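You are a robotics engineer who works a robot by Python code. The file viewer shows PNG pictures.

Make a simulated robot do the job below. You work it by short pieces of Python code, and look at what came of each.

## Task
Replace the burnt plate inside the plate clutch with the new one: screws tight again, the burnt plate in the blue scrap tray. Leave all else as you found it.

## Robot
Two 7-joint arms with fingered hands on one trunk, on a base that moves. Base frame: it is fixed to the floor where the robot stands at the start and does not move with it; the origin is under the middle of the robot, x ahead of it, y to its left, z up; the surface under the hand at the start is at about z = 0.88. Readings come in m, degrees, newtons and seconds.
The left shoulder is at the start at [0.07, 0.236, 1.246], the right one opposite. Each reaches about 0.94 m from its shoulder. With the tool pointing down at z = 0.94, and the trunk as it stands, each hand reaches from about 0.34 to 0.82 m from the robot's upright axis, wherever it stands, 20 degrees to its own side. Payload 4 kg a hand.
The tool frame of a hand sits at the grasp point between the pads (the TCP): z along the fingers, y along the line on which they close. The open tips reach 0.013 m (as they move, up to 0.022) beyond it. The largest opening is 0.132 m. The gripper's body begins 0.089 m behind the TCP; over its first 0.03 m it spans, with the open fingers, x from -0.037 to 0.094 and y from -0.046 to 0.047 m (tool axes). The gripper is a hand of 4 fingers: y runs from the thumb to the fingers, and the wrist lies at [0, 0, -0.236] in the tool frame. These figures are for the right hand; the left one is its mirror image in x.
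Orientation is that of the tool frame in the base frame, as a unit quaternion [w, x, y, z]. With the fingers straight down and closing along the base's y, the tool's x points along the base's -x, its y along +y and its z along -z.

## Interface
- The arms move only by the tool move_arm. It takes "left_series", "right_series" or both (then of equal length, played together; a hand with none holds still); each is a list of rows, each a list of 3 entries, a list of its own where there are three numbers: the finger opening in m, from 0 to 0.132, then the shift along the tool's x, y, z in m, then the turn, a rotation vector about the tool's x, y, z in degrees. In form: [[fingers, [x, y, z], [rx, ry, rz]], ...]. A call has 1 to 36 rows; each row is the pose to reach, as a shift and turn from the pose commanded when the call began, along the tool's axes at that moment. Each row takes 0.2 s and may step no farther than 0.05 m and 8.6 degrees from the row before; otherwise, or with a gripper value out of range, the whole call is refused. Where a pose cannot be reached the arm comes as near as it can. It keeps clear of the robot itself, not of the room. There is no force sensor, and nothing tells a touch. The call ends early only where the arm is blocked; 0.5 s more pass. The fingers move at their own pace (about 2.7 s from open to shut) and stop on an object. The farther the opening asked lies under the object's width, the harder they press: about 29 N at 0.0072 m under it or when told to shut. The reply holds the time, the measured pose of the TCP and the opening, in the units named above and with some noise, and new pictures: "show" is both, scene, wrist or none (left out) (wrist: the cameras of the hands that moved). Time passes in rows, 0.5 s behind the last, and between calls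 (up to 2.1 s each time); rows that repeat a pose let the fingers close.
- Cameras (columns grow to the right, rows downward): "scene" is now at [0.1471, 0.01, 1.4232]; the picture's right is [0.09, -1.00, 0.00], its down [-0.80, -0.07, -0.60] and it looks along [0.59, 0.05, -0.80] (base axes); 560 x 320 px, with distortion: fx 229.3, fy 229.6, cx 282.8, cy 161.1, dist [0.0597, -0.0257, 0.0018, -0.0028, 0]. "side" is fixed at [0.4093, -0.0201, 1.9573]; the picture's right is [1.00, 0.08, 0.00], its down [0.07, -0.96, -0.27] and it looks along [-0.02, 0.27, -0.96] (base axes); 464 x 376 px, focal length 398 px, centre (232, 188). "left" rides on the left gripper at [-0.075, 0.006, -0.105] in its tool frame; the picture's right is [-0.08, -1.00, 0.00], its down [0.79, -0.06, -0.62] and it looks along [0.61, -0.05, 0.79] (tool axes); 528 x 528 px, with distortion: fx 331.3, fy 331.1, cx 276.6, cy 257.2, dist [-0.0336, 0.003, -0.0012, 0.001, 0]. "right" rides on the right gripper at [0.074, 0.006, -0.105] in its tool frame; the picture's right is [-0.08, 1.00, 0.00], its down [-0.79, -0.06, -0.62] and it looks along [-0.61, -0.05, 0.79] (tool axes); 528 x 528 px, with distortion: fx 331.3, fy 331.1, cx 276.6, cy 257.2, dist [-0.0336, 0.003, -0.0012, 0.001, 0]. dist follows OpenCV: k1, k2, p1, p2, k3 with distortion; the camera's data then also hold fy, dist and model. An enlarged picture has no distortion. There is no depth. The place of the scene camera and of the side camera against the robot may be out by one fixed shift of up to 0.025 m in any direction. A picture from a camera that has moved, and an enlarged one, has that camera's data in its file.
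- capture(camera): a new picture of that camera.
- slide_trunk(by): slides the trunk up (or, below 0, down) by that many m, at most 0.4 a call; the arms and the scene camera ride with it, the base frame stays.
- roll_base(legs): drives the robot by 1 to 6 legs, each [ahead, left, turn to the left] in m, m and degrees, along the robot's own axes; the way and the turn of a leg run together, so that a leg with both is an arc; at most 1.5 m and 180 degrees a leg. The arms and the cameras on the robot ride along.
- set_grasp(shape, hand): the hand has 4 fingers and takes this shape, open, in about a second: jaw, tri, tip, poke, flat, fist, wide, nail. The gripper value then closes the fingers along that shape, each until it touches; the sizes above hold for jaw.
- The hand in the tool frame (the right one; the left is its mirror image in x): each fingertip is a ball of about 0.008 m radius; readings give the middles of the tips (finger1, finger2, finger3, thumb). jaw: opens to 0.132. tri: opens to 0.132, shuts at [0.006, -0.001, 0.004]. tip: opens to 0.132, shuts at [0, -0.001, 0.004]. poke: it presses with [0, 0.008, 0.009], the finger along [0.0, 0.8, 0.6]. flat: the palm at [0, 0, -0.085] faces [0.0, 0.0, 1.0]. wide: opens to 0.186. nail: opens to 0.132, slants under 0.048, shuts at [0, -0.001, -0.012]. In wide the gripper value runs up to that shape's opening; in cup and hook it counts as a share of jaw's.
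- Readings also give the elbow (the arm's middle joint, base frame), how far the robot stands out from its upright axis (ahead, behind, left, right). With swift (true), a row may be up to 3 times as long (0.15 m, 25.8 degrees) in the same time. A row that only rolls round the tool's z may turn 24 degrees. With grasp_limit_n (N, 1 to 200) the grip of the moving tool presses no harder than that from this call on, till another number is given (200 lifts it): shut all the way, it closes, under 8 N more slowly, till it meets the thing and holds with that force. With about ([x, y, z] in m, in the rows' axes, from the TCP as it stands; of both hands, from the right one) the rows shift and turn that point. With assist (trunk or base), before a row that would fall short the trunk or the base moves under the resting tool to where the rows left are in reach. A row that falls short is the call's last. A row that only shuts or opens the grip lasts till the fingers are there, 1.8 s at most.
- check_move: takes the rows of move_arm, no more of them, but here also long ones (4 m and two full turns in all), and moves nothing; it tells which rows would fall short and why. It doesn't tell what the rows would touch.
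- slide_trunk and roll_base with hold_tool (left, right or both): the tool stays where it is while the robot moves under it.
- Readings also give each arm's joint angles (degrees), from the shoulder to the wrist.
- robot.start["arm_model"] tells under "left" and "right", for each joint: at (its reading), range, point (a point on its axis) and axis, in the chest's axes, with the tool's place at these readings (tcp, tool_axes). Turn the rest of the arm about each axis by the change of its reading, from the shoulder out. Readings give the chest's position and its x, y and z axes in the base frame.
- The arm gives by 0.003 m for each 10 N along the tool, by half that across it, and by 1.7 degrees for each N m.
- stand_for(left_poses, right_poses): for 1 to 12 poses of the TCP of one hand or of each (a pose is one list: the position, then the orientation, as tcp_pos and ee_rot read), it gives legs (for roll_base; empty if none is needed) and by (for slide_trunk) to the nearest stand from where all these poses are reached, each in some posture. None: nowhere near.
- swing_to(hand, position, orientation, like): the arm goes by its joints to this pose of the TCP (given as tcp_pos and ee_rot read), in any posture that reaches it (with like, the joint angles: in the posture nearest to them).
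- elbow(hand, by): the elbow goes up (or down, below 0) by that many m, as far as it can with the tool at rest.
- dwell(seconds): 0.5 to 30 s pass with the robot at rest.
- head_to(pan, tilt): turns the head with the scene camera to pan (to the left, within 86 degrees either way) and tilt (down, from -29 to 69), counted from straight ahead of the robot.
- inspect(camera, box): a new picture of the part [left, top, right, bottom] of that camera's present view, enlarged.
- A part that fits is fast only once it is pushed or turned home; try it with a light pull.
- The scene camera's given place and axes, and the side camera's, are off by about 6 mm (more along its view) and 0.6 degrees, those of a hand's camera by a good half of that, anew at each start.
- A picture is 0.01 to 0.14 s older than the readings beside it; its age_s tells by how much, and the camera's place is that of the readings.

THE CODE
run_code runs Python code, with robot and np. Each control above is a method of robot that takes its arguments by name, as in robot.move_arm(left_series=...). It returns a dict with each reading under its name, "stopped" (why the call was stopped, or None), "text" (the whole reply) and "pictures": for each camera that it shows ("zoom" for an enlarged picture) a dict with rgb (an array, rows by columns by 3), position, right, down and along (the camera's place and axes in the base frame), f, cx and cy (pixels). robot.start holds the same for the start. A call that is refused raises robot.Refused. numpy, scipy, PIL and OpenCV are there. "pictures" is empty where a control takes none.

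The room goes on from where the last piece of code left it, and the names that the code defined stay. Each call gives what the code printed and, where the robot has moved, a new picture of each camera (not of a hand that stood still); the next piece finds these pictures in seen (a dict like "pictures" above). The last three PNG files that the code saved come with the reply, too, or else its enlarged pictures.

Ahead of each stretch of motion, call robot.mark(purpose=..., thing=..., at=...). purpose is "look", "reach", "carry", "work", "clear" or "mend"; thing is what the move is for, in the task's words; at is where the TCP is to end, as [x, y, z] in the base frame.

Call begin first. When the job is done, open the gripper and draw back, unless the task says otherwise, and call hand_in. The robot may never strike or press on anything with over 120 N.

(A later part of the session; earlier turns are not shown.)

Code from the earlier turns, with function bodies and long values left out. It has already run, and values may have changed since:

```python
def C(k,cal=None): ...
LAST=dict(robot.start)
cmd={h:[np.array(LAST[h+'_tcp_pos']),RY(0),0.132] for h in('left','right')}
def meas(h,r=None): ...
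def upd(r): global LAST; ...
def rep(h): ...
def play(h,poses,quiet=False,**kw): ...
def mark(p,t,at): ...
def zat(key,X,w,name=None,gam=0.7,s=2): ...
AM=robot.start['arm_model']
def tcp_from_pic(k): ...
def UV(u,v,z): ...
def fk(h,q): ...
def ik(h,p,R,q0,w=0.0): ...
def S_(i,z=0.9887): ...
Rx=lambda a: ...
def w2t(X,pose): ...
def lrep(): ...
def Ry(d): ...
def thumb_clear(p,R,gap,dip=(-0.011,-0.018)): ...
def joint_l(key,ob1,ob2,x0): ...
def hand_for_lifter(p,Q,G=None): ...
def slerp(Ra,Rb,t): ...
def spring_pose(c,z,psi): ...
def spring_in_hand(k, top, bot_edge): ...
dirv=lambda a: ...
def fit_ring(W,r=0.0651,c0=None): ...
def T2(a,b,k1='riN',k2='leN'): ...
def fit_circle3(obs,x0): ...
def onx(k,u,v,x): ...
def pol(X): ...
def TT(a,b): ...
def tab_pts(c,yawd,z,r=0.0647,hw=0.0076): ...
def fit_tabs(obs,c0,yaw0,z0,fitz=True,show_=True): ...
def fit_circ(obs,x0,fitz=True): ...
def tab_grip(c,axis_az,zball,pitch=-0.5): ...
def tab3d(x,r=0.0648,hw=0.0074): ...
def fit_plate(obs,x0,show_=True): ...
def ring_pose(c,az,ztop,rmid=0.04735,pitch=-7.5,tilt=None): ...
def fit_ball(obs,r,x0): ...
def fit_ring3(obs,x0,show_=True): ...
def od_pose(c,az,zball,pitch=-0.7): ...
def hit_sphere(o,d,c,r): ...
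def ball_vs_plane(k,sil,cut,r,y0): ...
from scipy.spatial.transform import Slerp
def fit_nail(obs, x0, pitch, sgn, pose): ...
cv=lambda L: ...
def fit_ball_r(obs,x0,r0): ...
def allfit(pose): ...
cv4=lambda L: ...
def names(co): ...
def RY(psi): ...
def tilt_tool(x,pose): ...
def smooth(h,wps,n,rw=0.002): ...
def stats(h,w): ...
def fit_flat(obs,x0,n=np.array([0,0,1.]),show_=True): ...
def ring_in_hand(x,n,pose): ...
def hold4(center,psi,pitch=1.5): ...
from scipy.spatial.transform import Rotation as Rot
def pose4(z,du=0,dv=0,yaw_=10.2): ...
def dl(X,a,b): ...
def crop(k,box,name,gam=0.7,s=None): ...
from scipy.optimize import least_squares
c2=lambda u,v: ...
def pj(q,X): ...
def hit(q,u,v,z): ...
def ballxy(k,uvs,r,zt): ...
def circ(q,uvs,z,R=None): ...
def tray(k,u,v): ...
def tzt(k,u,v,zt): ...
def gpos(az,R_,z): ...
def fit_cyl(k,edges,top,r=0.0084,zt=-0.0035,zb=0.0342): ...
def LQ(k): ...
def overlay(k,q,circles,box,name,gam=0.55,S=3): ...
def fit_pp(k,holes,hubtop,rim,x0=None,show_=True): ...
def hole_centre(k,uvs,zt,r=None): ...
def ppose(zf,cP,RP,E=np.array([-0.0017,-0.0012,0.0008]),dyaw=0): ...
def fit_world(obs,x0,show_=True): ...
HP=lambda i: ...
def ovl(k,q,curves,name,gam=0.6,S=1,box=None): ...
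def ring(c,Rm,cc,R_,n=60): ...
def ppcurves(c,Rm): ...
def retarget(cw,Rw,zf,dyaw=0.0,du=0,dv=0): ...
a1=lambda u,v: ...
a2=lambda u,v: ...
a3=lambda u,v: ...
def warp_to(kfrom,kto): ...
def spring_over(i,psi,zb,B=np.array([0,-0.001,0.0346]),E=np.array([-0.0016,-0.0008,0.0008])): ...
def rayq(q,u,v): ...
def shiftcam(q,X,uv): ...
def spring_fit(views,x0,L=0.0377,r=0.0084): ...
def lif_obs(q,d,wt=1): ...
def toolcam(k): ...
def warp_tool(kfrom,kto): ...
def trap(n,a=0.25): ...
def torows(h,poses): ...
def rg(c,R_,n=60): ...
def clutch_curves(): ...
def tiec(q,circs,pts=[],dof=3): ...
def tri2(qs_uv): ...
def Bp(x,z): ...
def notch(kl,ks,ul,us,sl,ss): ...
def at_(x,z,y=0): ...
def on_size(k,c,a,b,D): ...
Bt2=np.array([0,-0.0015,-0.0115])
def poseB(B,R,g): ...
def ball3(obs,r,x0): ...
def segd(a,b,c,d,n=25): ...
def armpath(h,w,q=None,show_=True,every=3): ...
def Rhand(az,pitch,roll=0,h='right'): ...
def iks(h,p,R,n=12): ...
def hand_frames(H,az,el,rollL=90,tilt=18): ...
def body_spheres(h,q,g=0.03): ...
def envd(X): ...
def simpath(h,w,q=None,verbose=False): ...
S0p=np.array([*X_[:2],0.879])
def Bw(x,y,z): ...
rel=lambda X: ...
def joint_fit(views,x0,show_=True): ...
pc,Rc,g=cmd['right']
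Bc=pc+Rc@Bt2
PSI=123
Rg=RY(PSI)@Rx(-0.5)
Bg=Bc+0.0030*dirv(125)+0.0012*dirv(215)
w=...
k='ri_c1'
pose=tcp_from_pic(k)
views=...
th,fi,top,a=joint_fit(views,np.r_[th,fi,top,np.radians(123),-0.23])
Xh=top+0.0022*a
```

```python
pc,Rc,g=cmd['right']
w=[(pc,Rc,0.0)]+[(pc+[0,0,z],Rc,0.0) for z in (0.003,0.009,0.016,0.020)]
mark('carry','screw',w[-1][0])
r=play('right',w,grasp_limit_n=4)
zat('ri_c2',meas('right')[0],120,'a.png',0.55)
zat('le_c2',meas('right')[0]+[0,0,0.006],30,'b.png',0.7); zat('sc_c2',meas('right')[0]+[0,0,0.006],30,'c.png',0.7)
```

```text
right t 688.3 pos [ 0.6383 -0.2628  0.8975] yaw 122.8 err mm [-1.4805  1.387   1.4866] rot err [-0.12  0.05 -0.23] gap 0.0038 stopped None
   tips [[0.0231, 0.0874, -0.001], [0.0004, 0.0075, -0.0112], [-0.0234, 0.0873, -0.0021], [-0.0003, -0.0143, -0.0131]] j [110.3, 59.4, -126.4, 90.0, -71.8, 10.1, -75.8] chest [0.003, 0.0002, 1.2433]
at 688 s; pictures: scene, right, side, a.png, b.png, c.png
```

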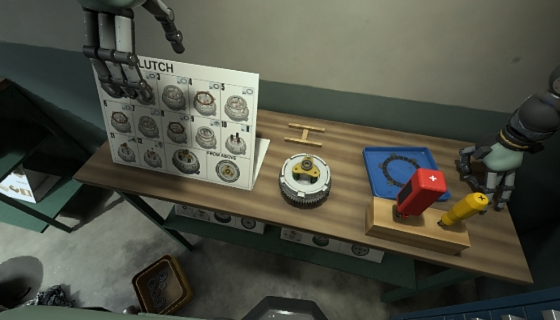

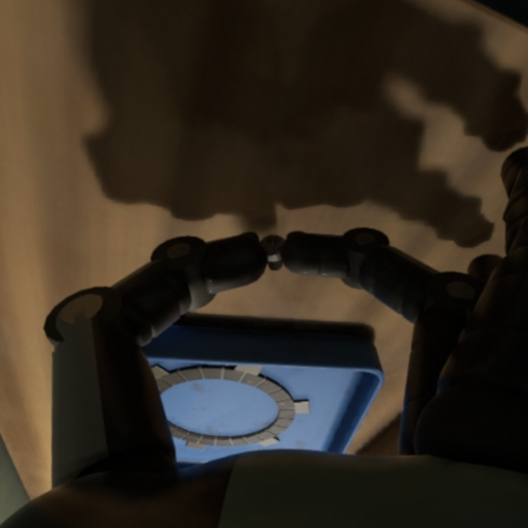

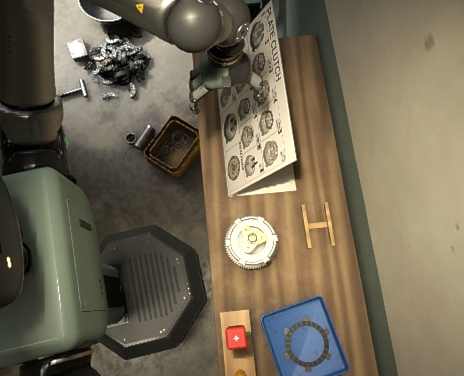

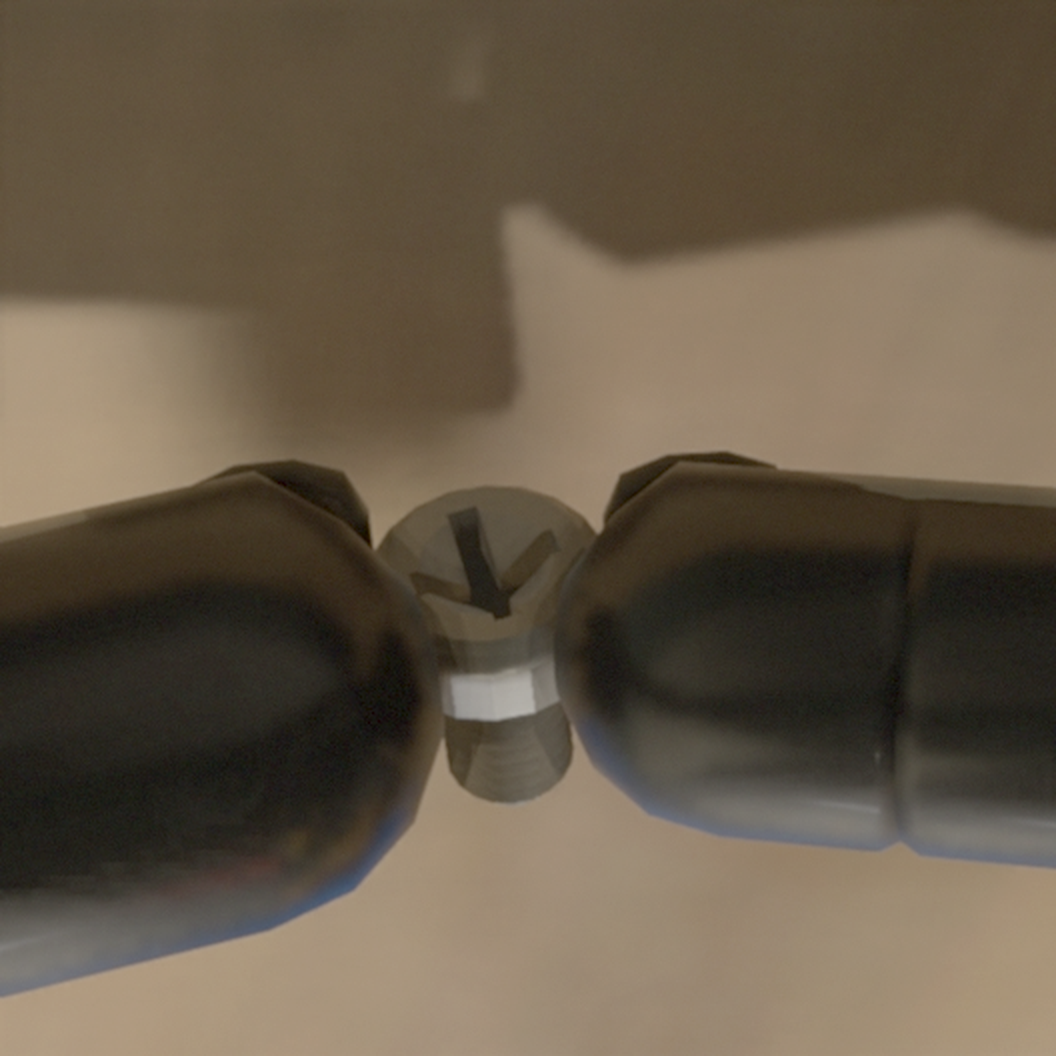

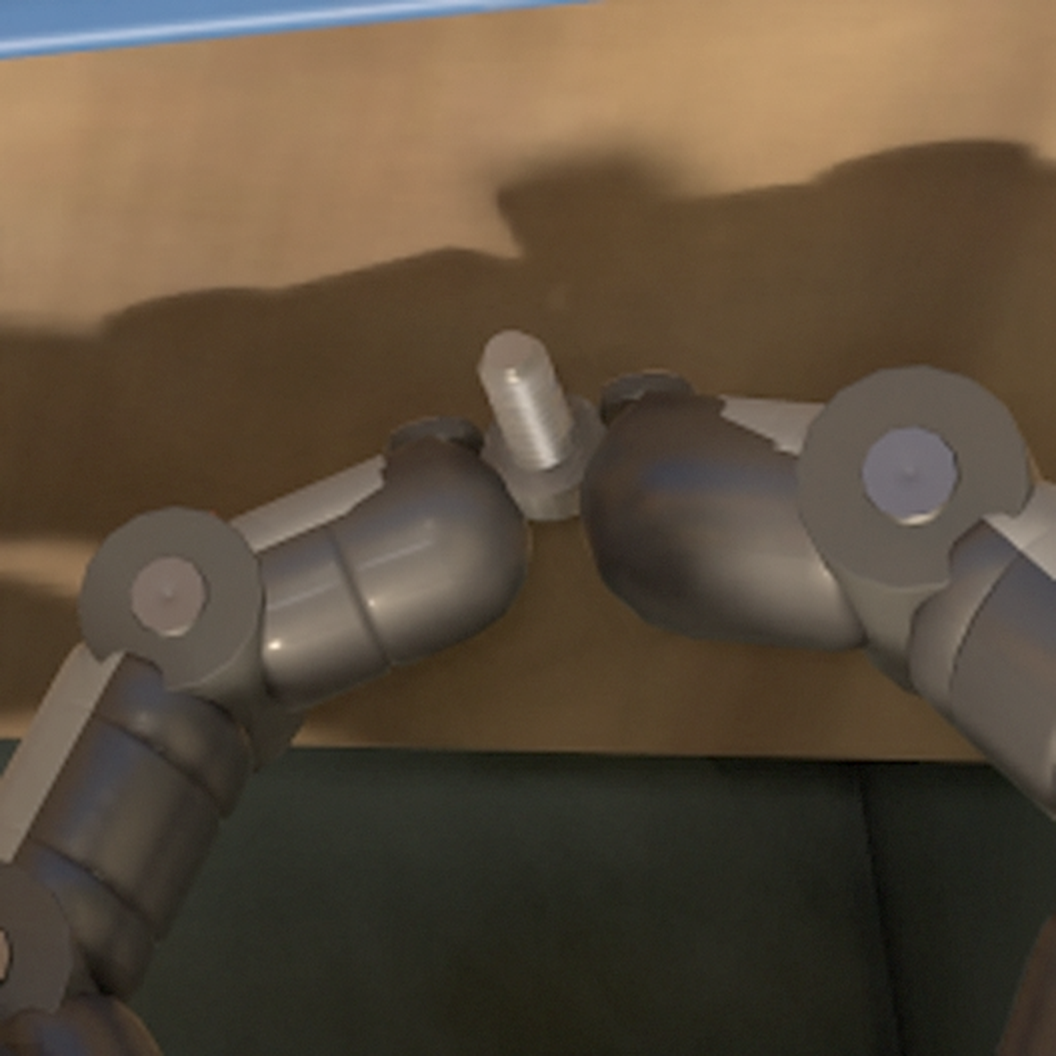

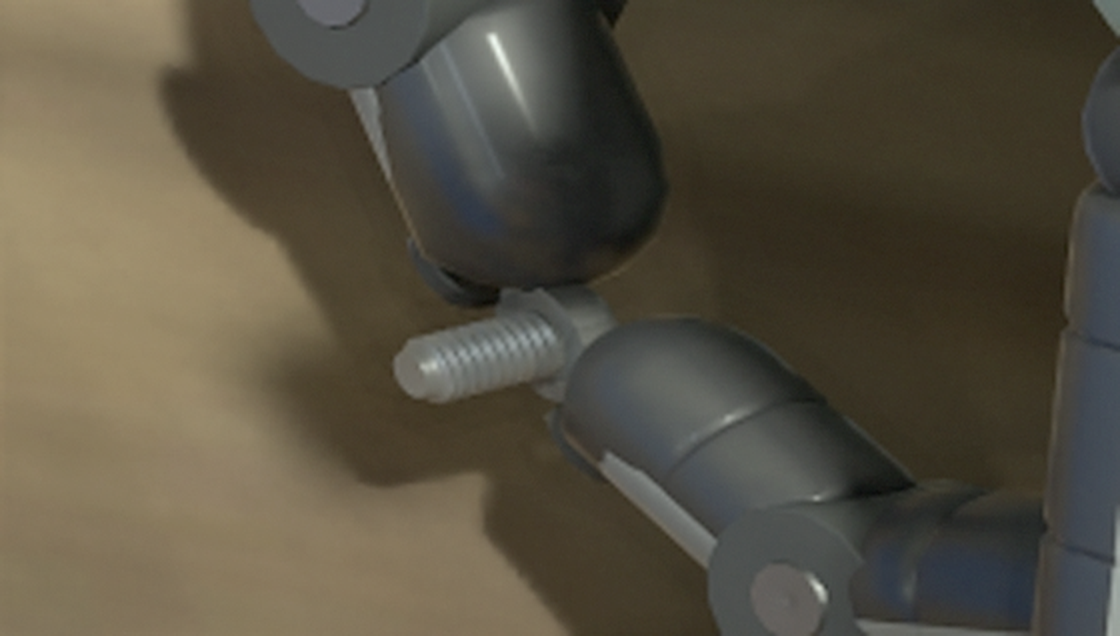

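```python
k='ri_c2'; pose=tcp_from_pic(k)
views=[(C(k),0,dict(th=[(444,735),(436,660),(416,820),(356,888),(400,585)],fi=[(554,650),(566,580),(590,755),(648,812)],pts=[(0,486,566),(0.0145,510,745)])),
 (LQ('le_c2'),1,dict(th=[(580,510),(596,450),(604,580),(655,624)],fi=[(529,540),(517,497),(484,460),(512,602)],pts=[(0.0155,508,351),(0.0044,540,445)])),
 (C('sc_c2'),1,dict(th=[(668,190),(651,236),(602,276),(545,288)],fi=[(563,398),(584,352),(628,325),(688,318)],pts=[(0.0155,411,372),(0.0044,535,340)]))]
th,fi,top,a=joint_fit(views,np.r_[pose[0]+pose[1]@[0,-0.014,-0.011],pose[0]+pose[1]@[0,0.008,-0.009],pose[0]+pose[1]@[0.002,-0.003,-0.005],np.radians(123),-0.23])
TOPt=w2t(top,pose); At=pose[1].T@a; TIPt=TOPt+0.0155*At
print('thumb',(w2t(th,pose)*1000).round(1),'finger',(w2t(fi,pose)*1000).round(1),'top',(TOPt*1000).round(1),'tip',(TIPt*1000).round(1),'axis',At.round(3))
import contextlib
@contextlib.contextmanager
def at_stand(x,y,hd,dz=0):
    sv=(LAST['chest position'],LAST['chest axes'])
    LAST['chest position']=[x+0.003,y,1.246+dz]; LAST['chest axes']=Rot.from_euler('z',hd,degrees=True).as_matrix().T.tolist()
    try: yield
    finally: LAST['chest position'],LAST['chest axes']=sv
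for st in [(0,0,-15),(0,0,-30),(-0.12,-0.035,18),(-0.2,-0.06,18),(-0.15,0,0)]:
    with at_stand(*st):
        for az in (30,45):
            s=iks('right',S_(2,0.99),Rhand(az,13),8)
            print(st,az,[(round(m),q.round(0).astype(int).tolist(),fk('right',q)[2][3].round(2).tolist()) for m,q in s[:3]])
```

```text
res [-0.  -0.1 -0.   0.2  0.1 -0.   0.1 -0.   0.3 -0.  -0.  -0.1  0.4  0.1 -0.  -0.1 -0.2  0.2  0.2 -0.1 -0.1 -0.  -0.1  0.4 -0.2  0.2  0.1  0.1 -0.1
 -0.2 -0.1 -0.1 -0.1 -0.1  0.1  0.4  0.1]
thumb [ -8.9 -14.6  -2.2] finger [-8.5  8.   0.2] top [-6.1 -3.3  4.7] tip [-21.2  -3.3   8.3] axis [-0.973  0.001  0.23 ]
(0, 0, -15) 30 [(22, [29, 10, -94, 122, 54, -47, 92], [0.16, -0.31, 0.94]), (22, [24, 9, -90, 122, 50, -46, 90], [0.14, -0.31, 0.93]), (8, [-29, -15, -48, 124, 4, -36, 56], [-0.1, -0.1, 0.95])]
(0, 0, -15) 45 [(20, [18, 17, -68, 124, 2, -40, 113], [0.1, -0.35, 0.93]), (18, [-13, -5, -39, 124, -26, -43, 91], [-0.03, -0.18, 0.9])]
(0, 0, -30) 30 [(26, [25, 3, -90, 116, 30, -45, 101], [0.08, -0.3, 0.93]), (25, [18, 2, -85, 116, 26, -43, 96], [0.04, -0.28, 0.92]), (19, [-5, -4, -68, 117, 12, -40, 78], [-0.05, -0.18, 0.9])]
(0, 0, -30) 45 [(28, [17, 5, -67, 116, -15, -37, 115], [0.04, -0.3, 0.92]), (28, [29, 9, -78, 116, -7, -36, 124], [0.08, -0.34, 0.95]), (21, [68, 5, -113, 116, 20, -38, 151], [0.22, -0.4, 1.1])]
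(-0.12, -0.035, 18) 30 [(20, [96, 17, -124, 124, -60, -89, -89], [0.37, -0.21, 1.27]), (20, [97, 16, -126, 124, -56, -89, -92], [0.36, -0.2, 1.27]), (19, [94, 17, -122, 123, -65, -89, -86], [0.37, -0.21, 1.26])]
(-0.12, -0.035, 18) 45 [(17, [-9, -2, -12, 127, -19, -42, 95], [-0.01, -0.23, 0.9]), (17, [-8, -2, -12, 127, -18, -42, 96], [-0.0, -0.23, 0.9]), (17, [-8, 1, -14, 127, -16, -41, 97], [0.0, -0.25, 0.9])]
(-0.2, -0.06, 18) 30 [(32, [18, 17, -47, 112, 33, -45, 100], [0.08, -0.3, 0.93]), (24, [6, 1, -30, 113, 22, -41, 84], [-0.0, -0.23, 0.9]), (24, [71, 33, -111, 111, 47, -62, 148], [0.26, -0.33, 1.13])]
(-0.2, -0.06, 18) 45 [(31, [27, 34, -50, 113, 4, -37, 132], [0.14, -0.38, 0.99]), (27, [7, 4, -14, 113, -18, -39, 104], [0.01, -0.26, 0.9])]
(-0.15, 0, 0) 30 [(31, [27, 17, -66, 113, 27, -46, 111], [0.09, -0.31, 0.95]), (28, [11, 5, -47, 113, 17, -42, 94], [0.01, -0.25, 0.91]), (25, [8, 2, -44, 113, 15, -41, 90], [-0.01, -0.23, 0.9])]
(-0.15, 0, 0) 45 [(31, [44, 31, -74, 112, 5, -34, 141], [0.14, -0.39, 1.03])]
at 688 s; pictures: none, as the robot has not moved
```

```python
TOPt=np.array([0.0012,-0.0028,-0.0046]); At=np.array([-0.973,0,0.230]); At/=np.linalg.norm(At); TIPt=TOPt+0.0155*At
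def ins_pose(X,az,TIP=None,A=None):
    """hand pose that puts the screw's tip at X with the screw upright"""
    TIP=TIPt if TIP is None else TIP; A=At if A is None else A
    R=Rhand(az,np.degrees(np.arcsin(A[2])))
    v=R@A; ax=np.cross(v,[0,0,-1.]); R=Rot.from_rotvec(ax).as_matrix()@R
    return X-R@TIP,R
def slp(Ra,Rb,t): return Slerp([0,1],Rot.from_matrix([Ra,Rb]))(t).as_matrix()
q0=np.array(LAST['right_joint angles'])
hold=(UV(0.03,-0.10,1.03),RY(165),0.0)
w1=smooth('right',[(UV(0.13,-0.38,0.975),RY(130),0),(UV(0.115,-0.23,1.01),RY(148),0),hold],20)
s1=simpath('right',w1); print(s1); print(robot.check_move(right_series=torows('right',w1))['text'][:200])
sv=list(cmd['right'])
for back in (0.14,0.2,0.26):
    q=s1['q']
    for b in np.linspace(0,back,6)[1:]:
        with at_stand(-b*0.95,0.0045-b*0.31,18): q,e=ik('right',hold[0],hold[1],q,0.02)
    print('back',back,q.round(0),round(e,1))
    for az in (35,50):
        p,R=ins_pose(S_(2,1.005),az); cmd['right']=list(hold)
        w2=smooth('right',[(p+[0,0,0.01],R,0),(p-[0,0,0.028],R,0)],20)
        with at_stand(-back*0.95,0.0045-back*0.31,18): print('  az',az,simpath('right',w2,q))
cmd['right']=sv
```

```text
{'q': array([ 118.,   27., -108.,  111.,  -77.,   22.,  -65.]), 'e': np.float64(0.0), 'dq': 4, 'marg': 7, 'elbow': array([ 0.46, -0.24,  1.39]), 'cl': {'red': (np.float64(0.006), 17), 'yel': (np.float64(0.058), 10), 'table': (np.float64(0.017), 0), 'tray': (np.float64(0.034), 0)}}
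every row is in reach
right fingertips at the last pose, as now bent (base frame): [[0.486, -0.047, 1.032], [0.484, 0.035, 1.042], [0.441, -0.035, 1.032], [0.49, 0.056, 1.044]]
back 0.14 [ 115.   13. -118.   74.  -76.   29.  -89.] 0.0
  az 35 {'q': array([ 113.,   -6., -147.,  122.,  -61.,  -80.,  -56.]), 'e': np.float64(1.3), 'dq': 13, 'marg': 0, 'elbow': array([ 0.3 , -0.09,  1.36]), 'cl': {'red': (np.float64(0.007), 0), 'block': (np.float64(0.05), 19), 'clutch': (np.float64(0.024), 18)}}
  az 50 {'q': array([ 107.,   31., -147.,  123.,   31.,  -49., -172.]), 'e': np.float64(16.3), 'dq': 34, 'marg': 0, 'elbow': array([ 0.34, -0.31,  1.31]), 'cl': {'red': (np.float64(0.007), 0), 'block': (np.float64(0.049), 8), 'clutch': (np.float64(0.028), 19)}}
back 0.2 [ 112.    1. -130.   50.  -74.   42. -100.] 0.0
  az 35 {'q': array([ 103.,   20., -147.,  113.,   36.,  -66., -167.]), 'e': np.float64(0.1), 'dq': 47, 'marg': 0, 'elbow': array([ 0.29, -0.26,  1.29]), 'cl': {'red': (np.float64(0.007), 0), 'block': (np.float64(0.05), 19), 'clutch': (np.float64(0.024), 19)}}
  az 50 {'q': array([ 104.,   29., -147.,  112.,   35.,  -42., -172.]), 'e': np.float64(5.8), 'dq': 24, 'marg': 0, 'elbow': array([ 0.29, -0.31,  1.29]), 'cl': {'red': (np.float64(0.007), 0), 'block': (np.float64(0.049), 8), 'clutch': (np.float64(0.025), 19)}}
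back 0.26 [ 107.   -8. -147.   30.  -66.   58. -103.] 8.6
  az 35 {'q': array([ 105.,   17., -147.,  103.,   19.,  -59., -148.]), 'e': np.float64(8.1), 'dq': 27, 'marg': 0, 'elbow': array([ 0.23, -0.26,  1.31]), 'cl': {'red': (np.float64(0.002), 0), 'block': (np.float64(0.05), 19), 'clutch': (np.float64(0.024), 19)}}
  az 50 {'q': array([ 102.,   25., -147.,  100.,   33.,  -36., -166.]), 'e': np.float64(8.1), 'dq': 19, 'marg': 0, 'elbow': array([ 0.24, -0.31,  1.29]), 'cl': {'red': (np.float64(0.002), 0), 'block': (np.float64(0.049), 8), 'clutch': (np.float64(0.024), 19)}}
at 688 s; pictures: scene, side
```

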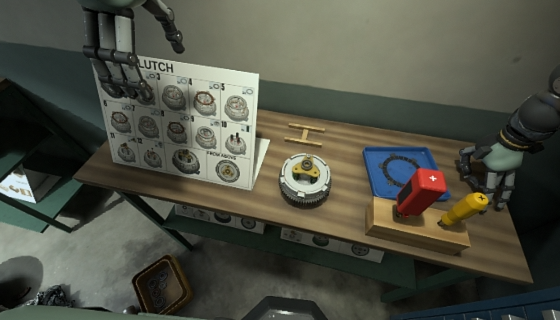

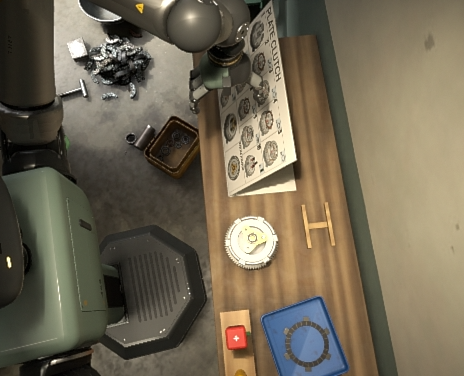

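```python
def jointpath(h,qa,qb,n=21,show_=True):
    best={}; out=[]
    for i,t in enumerate(np.linspace(0,1,n)):
        q=qa+(qb-qa)*t; p,R,J=fk(h,q); out.append(p)
        for X,r_ in body_spheres(h,q)+[(p,0.015)]:
            for nme,v in envd(X).items():
                if v-r_<best.get(nme,(9,))[0]: best[nme]=(round(float(v-r_),3),i)
        if show_ and i%4==0: print(i,p.round(2),'z',R[:,2].round(2),'elbow',J[3].round(2))
    return {k:v for k,v in best.items() if v[0]<0.15}
up=(UV(0.09,-0.40,1.20),RY(100),0.0)
w1=smooth('right',[(UV(0.122,-0.42,0.98),RY(118),0),up],16)
s1=simpath('right',w1); print(s1); print(robot.check_move(right_series=torows('right',w1))['text'][:100])
back=0.22
with at_stand(-back*0.951,0.0045-back*0.309,18):
    for zz in (1.16,1.25):
        p,R=ins_pose(S_(2,zz)-0.02*dirv(45),45)
        qb,e=ik('right',p,R,np.array([35,30,-60,110,5,-38,130.]),0.02); print(zz,qb.round(0),e)
        print(jointpath('right',s1['q'],qb))
        p2,R2=ins_pose(S_(2,0.977),45); sv=list(cmd['right']); cmd['right']=[p,R,0]
        print(simpath('right',smooth('right',[(p2,R2,0)],12),qb)); cmd['right']=sv
```

```text
{'q': array([ 158.,   45., -147.,   95.,  -84.,   39.,  -52.]), 'e': np.float64(12.0), 'dq': 8, 'marg': 0, 'elbow': array([ 0.33, -0.39,  1.47]), 'cl': {'table': (np.float64(0.017), 0), 'tray': (np.float64(0.035), 0)}}
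right hand would fall short: row 12, 13, 14, 15, 16 (row 12: joint 3, 5 at its end (1 is at the shou
1.16 [ 48.  34. -36. 123. -42. -52. 172.] 0.04289629706726278
0 [ 0.39 -0.3   1.2 ] z [ 0.07  0.03 -1.  ] elbow [ 0.12 -0.45  1.48]
4 [ 0.43 -0.16  1.12] z [ 0.22  0.06 -0.97] elbow [ 0.19 -0.41  1.43]
8 [ 0.41 -0.01  1.08] z [ 0.3   0.32 -0.9 ] elbow [ 0.24 -0.38  1.36]
12 [0.37 0.12 1.09] z [ 0.33  0.63 -0.7 ] elbow [ 0.27 -0.36  1.26]
16 [0.37 0.16 1.14] z [ 0.44  0.8  -0.42] elbow [ 0.26 -0.35  1.16]
20 [0.42 0.1  1.17] z [ 0.69  0.69 -0.23] elbow [ 0.21 -0.36  1.06]
{'red': (-0.035, 6), 'yel': (0.017, 4), 'block': (0.115, 8), 'clutch': (0.081, 11)}
{'q': array([ 30.,  35., -52., 110.,   3., -36., 135.]), 'e': np.float64(0.0), 'dq': 8, 'marg': 34, 'elbow': array([ 0.15, -0.38,  1.  ]), 'cl': {'red': (np.float64(0.053), 4), 'block': (np.float64(0.05), 11), 'clutch': (np.float64(0.025), 11)}}
1.25 [ 49.   2.  -4. 118. -84. -64. 172.] 4.96309159510088
0 [ 0.39 -0.3   1.2 ] z [ 0.07  0.03 -1.  ] elbow [ 0.12 -0.45  1.48]
4 [ 0.42 -0.14  1.17] z [ 0.29 -0.05 -0.95] elbow [ 0.19 -0.38  1.45]
8 [0.38 0.05 1.14] z [ 0.42  0.24 -0.88] elbow [ 0.25 -0.3   1.38]
12 [0.3  0.19 1.19] z [ 0.38  0.64 -0.68] elbow [ 0.28 -0.25  1.28]
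16 [0.31 0.21 1.27] z [ 0.42  0.84 -0.34] elbow [ 0.26 -0.21  1.16]
20 [0.42 0.1  1.26] z [ 0.69  0.69 -0.2 ] elbow [ 0.2  -0.19  1.04]
{'red': (0.006, 5), 'yel': (0.064, 4), 'block': (0.146, 19)}
{'q': array([ 13.,  14., -23., 110., -12., -37., 113.]), 'e': np.float64(4.5), 'dq': 16, 'marg': 34, 'elbow': array([ 0.05, -0.3 ,  0.92]), 'cl': {'red': (np.float64(0.056), 6), 'block': (np.float64(0.05), 11), 'clutch': (np.float64(0.025), 11)}}
at 688 s; pictures: scene, side
```

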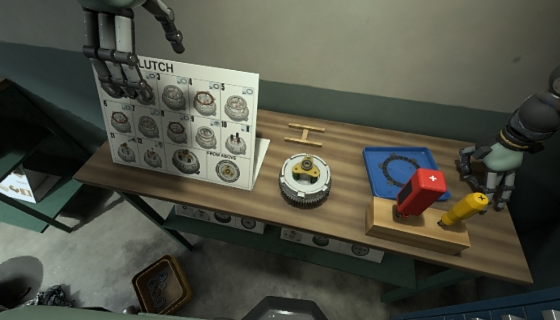

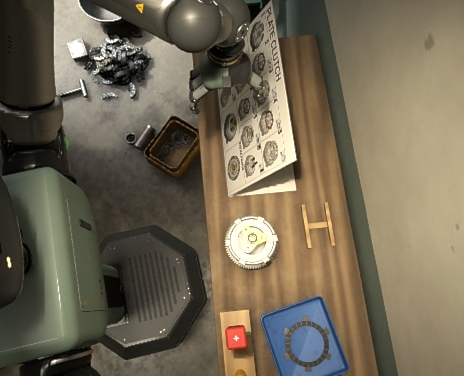

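```python
def ik_c(h,p,R,q0,wc=0.02):
    rg_=np.array(AM[h]['range']); mid=rg_.mean(1); half=(rg_[:,1]-rg_[:,0])/2
    q0=np.clip(q0,rg_[:,0]+1e-3,rg_[:,1]-1e-3)
    def f(q):
        a,b,_=fk(h,q); m=np.minimum(q-rg_[:,0],rg_[:,1]-q)
        return np.concatenate([(a-p)*1000,Rot.from_matrix(b@R.T).as_rotvec(degrees=True)*3,(q-q0)*0.003,wc*np.maximum(0,35-m)])
    s=least_squares(f,q0,bounds=(rg_[:,0],rg_[:,1]),max_nfev=80);return s.x,np.abs(s.fun[:6]).max()
for back,side,dz in [(0.10,0,0),(0.15,0,0),(0.2,0,0),(0.15,0,-0.1),(0.2,0,-0.1),(0.15,0.08,0),(0.2,0.1,0),(0.15,-0.08,0)]:
    with at_stand(-back*0.951-side*0.309,0.0045-back*0.309+side*0.951,18,dz):
        for az in (25,33):
            p,R=ins_pose(S_(2,0.977),az)
            q,e=ik_c('right',p,R,np.array([96,17,-124,120,-60,-85,-89.]))
            rg_=np.array(AM['right']['range']); print(back,side,dz,az,q.round(0),'e',round(e,1),'marg',round(min(np.min(q-rg_[:,0]),np.min(rg_[:,1]-q))),fk('right',q)[2][3].round(2))
```

```text
0.1 0 0 25 [  84.   25. -113.  127.  -46.  -97. -116.] e 0.0 marg 17 [ 0.39 -0.24  1.2 ]
0.1 0 0 33 [  99.   16. -129.  128.  -57.  -90.  -88.] e 0.0 marg 16 [ 0.39 -0.19  1.28]
0.15 0 0 25 [  93.   19. -119.  119.  -52.  -87. -101.] e 0.0 marg 25 [ 0.34 -0.23  1.25]
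0.15 0 0 33 [ 114.   -1. -147.  121.  -43.  -79.  -76.] e 0.0 marg 0 [ 0.3  -0.12  1.37]
0.2 0 0 25 [ 104.   12. -134.  112.  -35.  -77. -103.] e 0.0 marg 13 [ 0.29 -0.2   1.31]
0.2 0 0 33 [ 104.   19. -147.  114.   31.  -69. -161.] e 0.0 marg 0 [ 0.29 -0.25  1.3 ]
0.15 0 -0.1 25 [  74.   33.  -82.  127.  -51.  -86. -138.] e 0.0 marg 17 [ 0.33 -0.31  1.07]
0.15 0 -0.1 33 [ 110.   30. -124.  130.  -23.  -73. -130.] e 0.0 marg 14 [ 0.33 -0.3   1.24]
0.2 0 -0.1 25 [  97.   27. -105.  118.  -51.  -75. -117.] e 0.0 marg 26 [ 0.29 -0.29  1.18]
0.2 0 -0.1 33 [ 109.   31. -126.  122.   -9.  -66. -143.] e 0.0 marg 21 [ 0.28 -0.32  1.23]
0.15 0.08 0 25 [ 109.   13. -142.  124.  -58.  -84.  -72.] e 0.0 marg 5 [ 0.31 -0.12  1.33]
0.15 0.08 0 33 [ 107.    5. -147.  122.  -84.  -89.  -40.] e 7.7 marg 0 [ 0.3  -0.08  1.32]
0.2 0.1 0 25 [ 113.   14. -147.  118.  -34.  -77.  -92.] e 13.3 marg 0 [ 0.25 -0.13  1.35]
0.2 0.1 0 33 [ 104.    5. -147.  114.  -84.  -88.  -41.] e 23.5 marg 0 [ 0.25 -0.07  1.3 ]
0.15 -0.08 0 25 [  82.   13. -107.  110.  -49.  -90. -116.] e 0.0 marg 25 [ 0.36 -0.26  1.19]
0.15 -0.08 0 33 [ 101.    5. -127.  114.  -44.  -80.  -99.] e 0.0 marg 20 [ 0.35 -0.22  1.29]
at 688 s; pictures: none, as the robot has not moved
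```

```python
AZ=26; BACK=0.16
fw=dirv(17.9)
pI,RI=ins_pose(S_(2,0.977),AZ)
pM=pI+BACK*fw+[0,0,0.055]
R0c=cmd['right'][1]
Rv=RY(180+AZ)
wps=[(UV(0.13,-0.385,0.975),RY(128),0),(UV(0.15,-0.25,1.02),RY(150)@Ry(-0),0),(UV(0.155,-0.11,1.045),slp(RY(185),RI,0.4),0),(pM,RI,0)]
w=smooth('right',wps,30)
print(stats('right',w)); s1=simpath('right',w,verbose=False); print(s1)
print(robot.check_move(right_series=torows('right',w+[(pM-[0,0,0.02*i],RI,0) for i in (1,2,3)]))['text'][:400])
q=s1['q']
for b in (0.04,0.08,0.12,0.16):
    with at_stand(-b*0.951,0.0045-b*0.309,18): print(b,simpath('right',[(pM-b*fw,RI,0)],q)['cl'])
with at_stand(-b*0.951,0.0045-b*0.309,18): print(simpath('right',[(pI+[0,0,z],RI,0) for z in (0.04,0.02,0)],q))
```

```text
rows 30 max step 0.0315 max turn 10.84 max horiz acc 0.14
None
{'q': array([ 115.,   -3., -134.,  120.,  -84.,  -67.,  -44.]), 'e': np.float64(0.0), 'dq': 13, 'marg': 0, 'elbow': array([ 0.43, -0.06,  1.37]), 'cl': {'table': (np.float64(0.016), 0), 'tray': (np.float64(0.034), 0), 'clutch': (np.float64(0.033), 29)}}
every row is in reach
right fingertips at the last pose, as now bent (base frame): [[0.629, 0.083, 1.009], [0.581, 0.147, 0.989], [0.62, 0.078, 0.965], [0.57, 0.166, 0.99]]
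0.04 {'clutch': (np.float64(0.032), 0)}
0.08 {'clutch': (np.float64(0.034), 0)}
0.12 {'clutch': (np.float64(0.048), 0)}
0.16 {'red': (np.float64(0.059), 0), 'clutch': (np.float64(0.058), 0)}
{'q': array([ 111.,  -16., -147.,  114.,  -84.,  -67.,  -29.]), 'e': np.float64(0.0), 'dq': 6, 'marg': 0, 'elbow': array([ 0.25, -0.04,  1.34]), 'cl': {'red': (np.float64(0.059), 2), 'block': (np.float64(0.044), 2), 'clutch': (np.float64(0.02), 2)}}
at 688 s; pictures: scene, side
```

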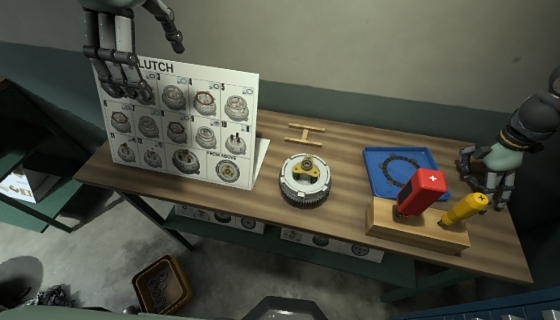

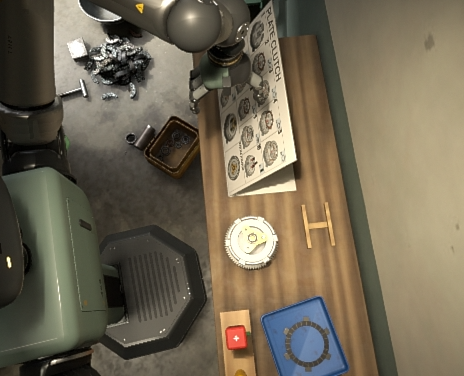

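```python
def retime(h,wps,n=None,vmax=0.035,wmax=7.5,ramp=4):
    dense=smooth(h,wps,300); pts=[tuple(cmd[h])]+dense
    c=[max(np.linalg.norm(b[0]-a[0])/vmax,np.degrees(Rot.from_matrix(a[1].T@b[1]).magnitude())/wmax) for a,b in zip(pts[:-1],pts[1:])]
    S=np.r_[0,np.cumsum(c)]; n=n or int(np.ceil(S[-1]+ramp))
    t=np.arange(n)+0.5; v=np.minimum(1,np.minimum(t,n-t)/ramp); v=v*v*(3-2*v); s=np.cumsum(v)/v.sum()*S[-1]
    sl=Slerp(np.arange(len(pts)),Rot.from_matrix([q[1] for q in pts])); ix=np.interp(s,S+np.arange(len(S))*1e-9,np.arange(len(S)))
    PP=np.array([q[0] for q in pts]); G=np.array([q[2] for q in pts])
    out=[(np.array([np.interp(i,np.arange(len(S)),PP[:,j]) for j in range(3)]),sl(min(i,len(pts)-1)).as_matrix(),float(np.interp(i,np.arange(len(S)),G))) for i in ix]
    out[-1]=(np.array(wps[-1][0],float),wps[-1][1],wps[-1][2]); return out
pM=pI+BACK*fw+[0,0,0.065]
wps=[(UV(0.13,-0.385,0.975),RY(128),0),(UV(0.15,-0.25,1.025),RY(150),0),(UV(0.155,-0.11,1.055),slp(RY(185),RI,0.4),0),(pM,RI,0)]
w=retime('right',wps,vmax=0.028,wmax=6)
stats('right',w); print(simpath('right',w))
txt=robot.check_move(right_series=torows('right',w))['text']; print(txt[:100])
if txt.startswith('every') and len(w)<=36:
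    mark('carry','screw',pM)
    r=play('right',w); print(r['right_elbow'])
    zat('ri_c3',meas('right')[0],120,'a.png',0.55)
```

```text
rows 30 max step 0.0269 max turn 5.77 max horiz acc 0.23
{'q': array([ 115.,   -1., -132.,  120.,  -84.,  -67.,  -47.]), 'e': np.float64(0.0), 'dq': 10, 'marg': 0, 'elbow': array([ 0.44, -0.08,  1.37]), 'cl': {'table': (np.float64(0.017), 0), 'tray': (np.float64(0.034), 0), 'clutch': (np.float64(0.043), 29)}}
every row is in reach
right fingertips at the last pose, as now bent (base frame): [[0.629, 0.083, 1
right t 695.4 pos [0.5878 0.1586 1.0555] yaw -154.3 err mm [-0.9018 -0.4081  0.226 ] rot err [ 0.    0.12 -0.33] gap 0.0034 stopped None
   tips [[0.0231, 0.0874, -0.001], [0.0004, 0.0075, -0.0112], [-0.0234, 0.0873, -0.0021], [-0.0003, -0.0143, -0.0131]] j [118.5, -6.4, -135.6, 121.6, -85.4, -64.6, -38.1] chest [0.0039, 0.0026, 1.2461]
[0.4161, -0.0455, 1.3881]
at 695 s; pictures: scene, right, side, a.png
```

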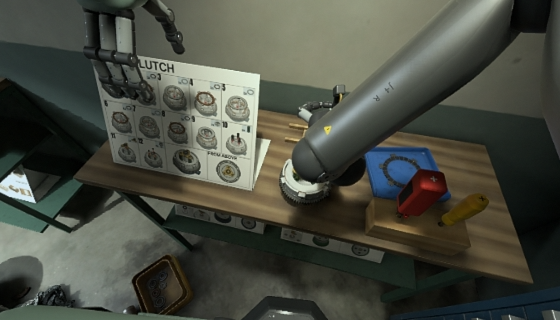

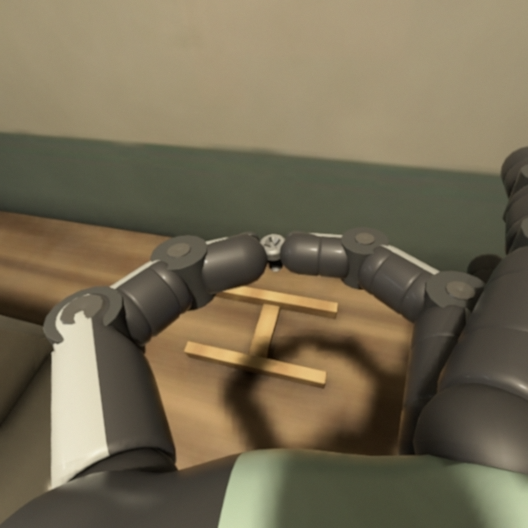

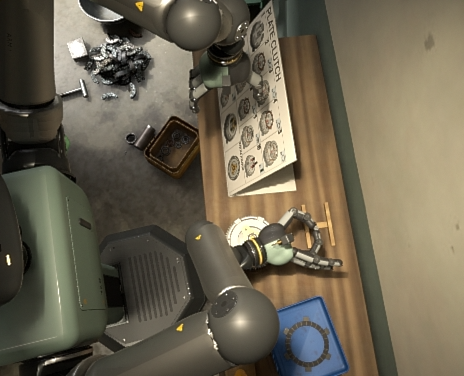

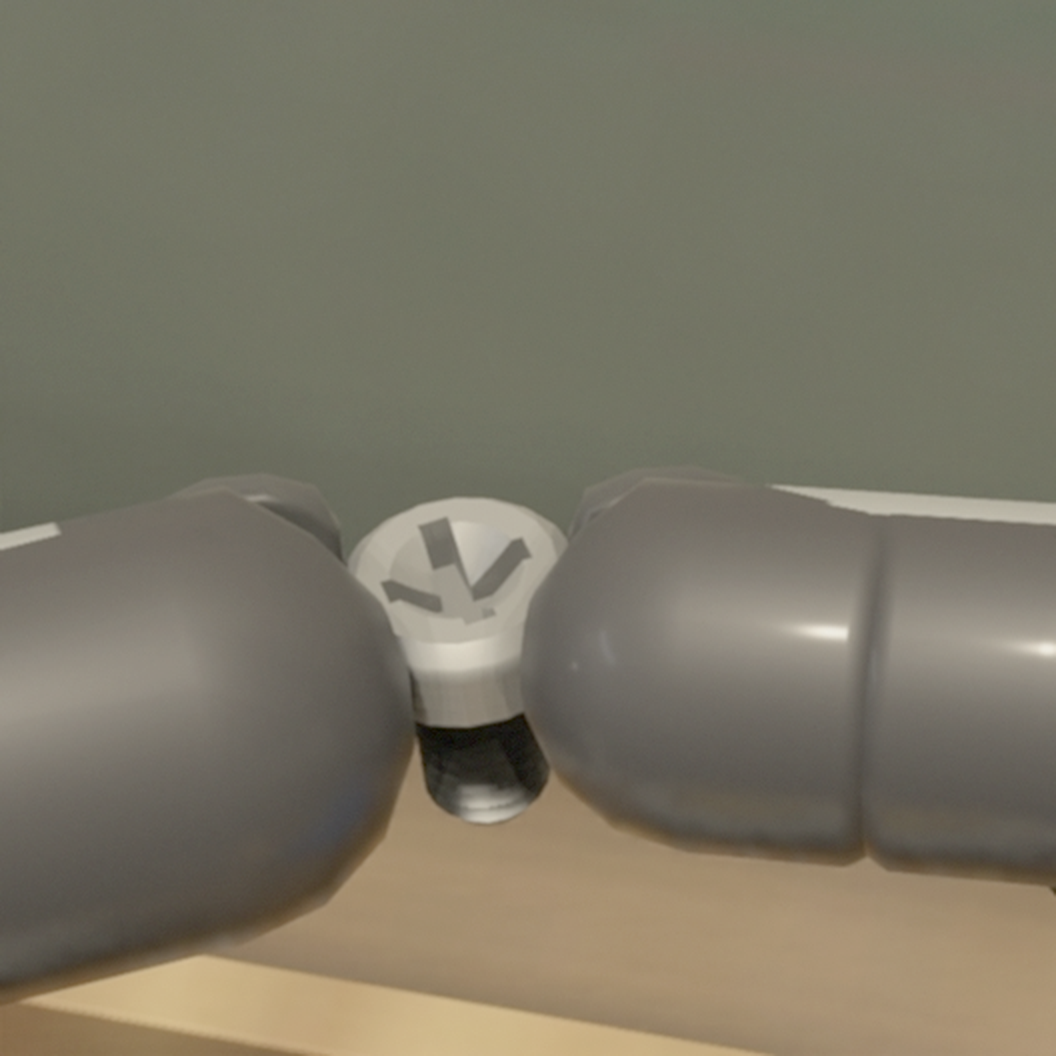

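```python
def rolled(legs,**kw):
    b0=np.array(LAST['robot x, y, heading']); r=robot.roll_base(legs=legs,**kw); upd(r); b1=np.array(LAST['robot x, y, heading'])
    Q=Rot.from_euler('z',b1[2]-b0[2],degrees=True).as_matrix(); held=kw.get('hold_tool')
    for h in cmd:
        if held in (h,'both'): continue
        cmd[h]=[Q@(cmd[h][0]-[b0[0],b0[1],0])+[b1[0],b1[1],0],Q@cmd[h][1],cmd[h][2]]
    print('base',b1,'stopped',r['stopped']); rep('left'); rep('right'); return r
mark('carry','screw',pM-BACK*fw)
r=rolled([[-BACK,0,0]])
w=[(pI+[0,0,z],RI,0) for z in (0.05,0.03,0.015,0.0)]
print(robot.check_move(right_series=torows('right',w))['text'][:400])
```

```text
base [-0.1506 -0.0513 18.4   ] stopped None
left t 697.4 pos [0.2048 0.3371 1.2286] yaw 98.2 err mm [-1.9667  4.8668  3.6   ] rot err [-0.17  0.15 -0.31] gap 0.1093 stopped None
   tips [[-0.0233, 0.0626, 0.0057], [0.0001, 0.063, 0.0048], [0.023, 0.062, 0.0059], [-0.0002, -0.0649, 0.0034]] j [-21.5, 146.3, 46.0, 105.7, -81.2, 50.9, -46.4] chest [-0.1501, -0.0478, 1.2441]
right t 697.4 pos [0.433  0.1105 1.0568] yaw -154.1 err mm [-4.4319  2.2543  1.526 ] rot err [-0.01 -0.05 -0.58] gap 0.0034 stopped None
   tips [[0.0231, 0.0874, -0.001], [0.0004, 0.0075, -0.0112], [-0.0234, 0.0873, -0.0021], [-0.0003, -0.0143, -0.0131]] j [118.5, -6.4, -135.6, 121.6, -85.3, -64.5, -38.3] chest [-0.1501, -0.0478, 1.2441]
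every row is in reach
right fingertips at the last pose, as now bent (base frame): [[0.475, 0.035, 1.015], [0.427, 0.1, 0.994], [0.465, 0.031, 0.97], [0.416, 0.119, 0.995]]
at 697 s; pictures: scene, right, left, side
```

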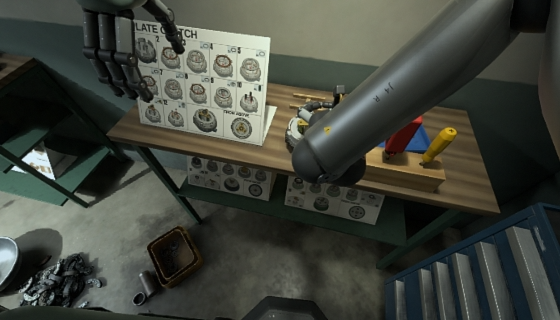

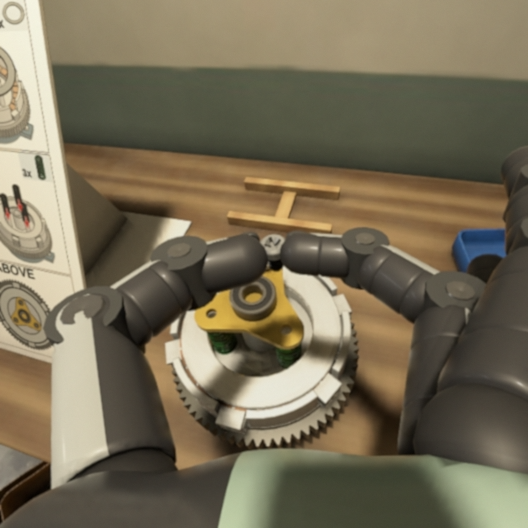

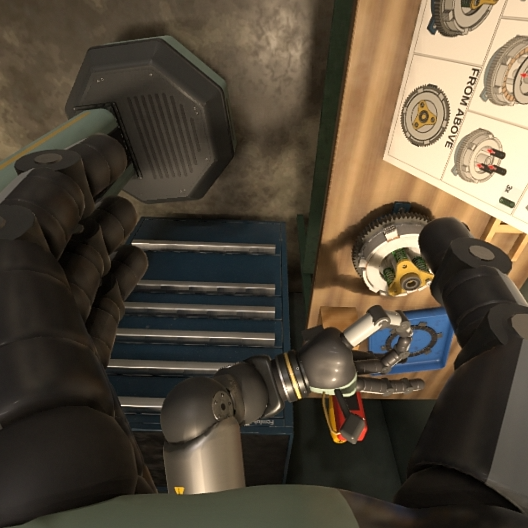

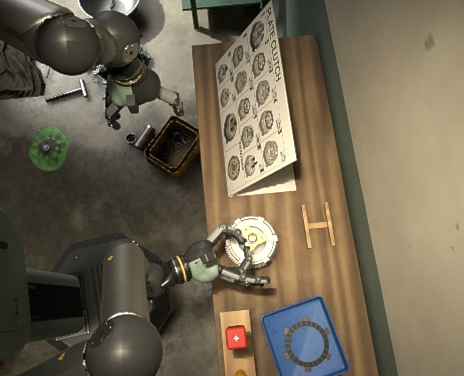

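```python
for h,e in (('right',[-0.0012,0.0,0.0008]),('left',[-0.0005,0,0.0025])):
    p,R=meas(h); cmd[h][0]=p-np.array(e)
zat('ri_c4',S_(2,1.0),170,'a.png',0.8)
zat('le_c4',S_(2,1.015),90,'b.png',0.7); zat('si_c4',S_(2,1.015),60,'c.png',0.8)
```

```text
at 697 s; pictures: a.png, b.png, c.png
```

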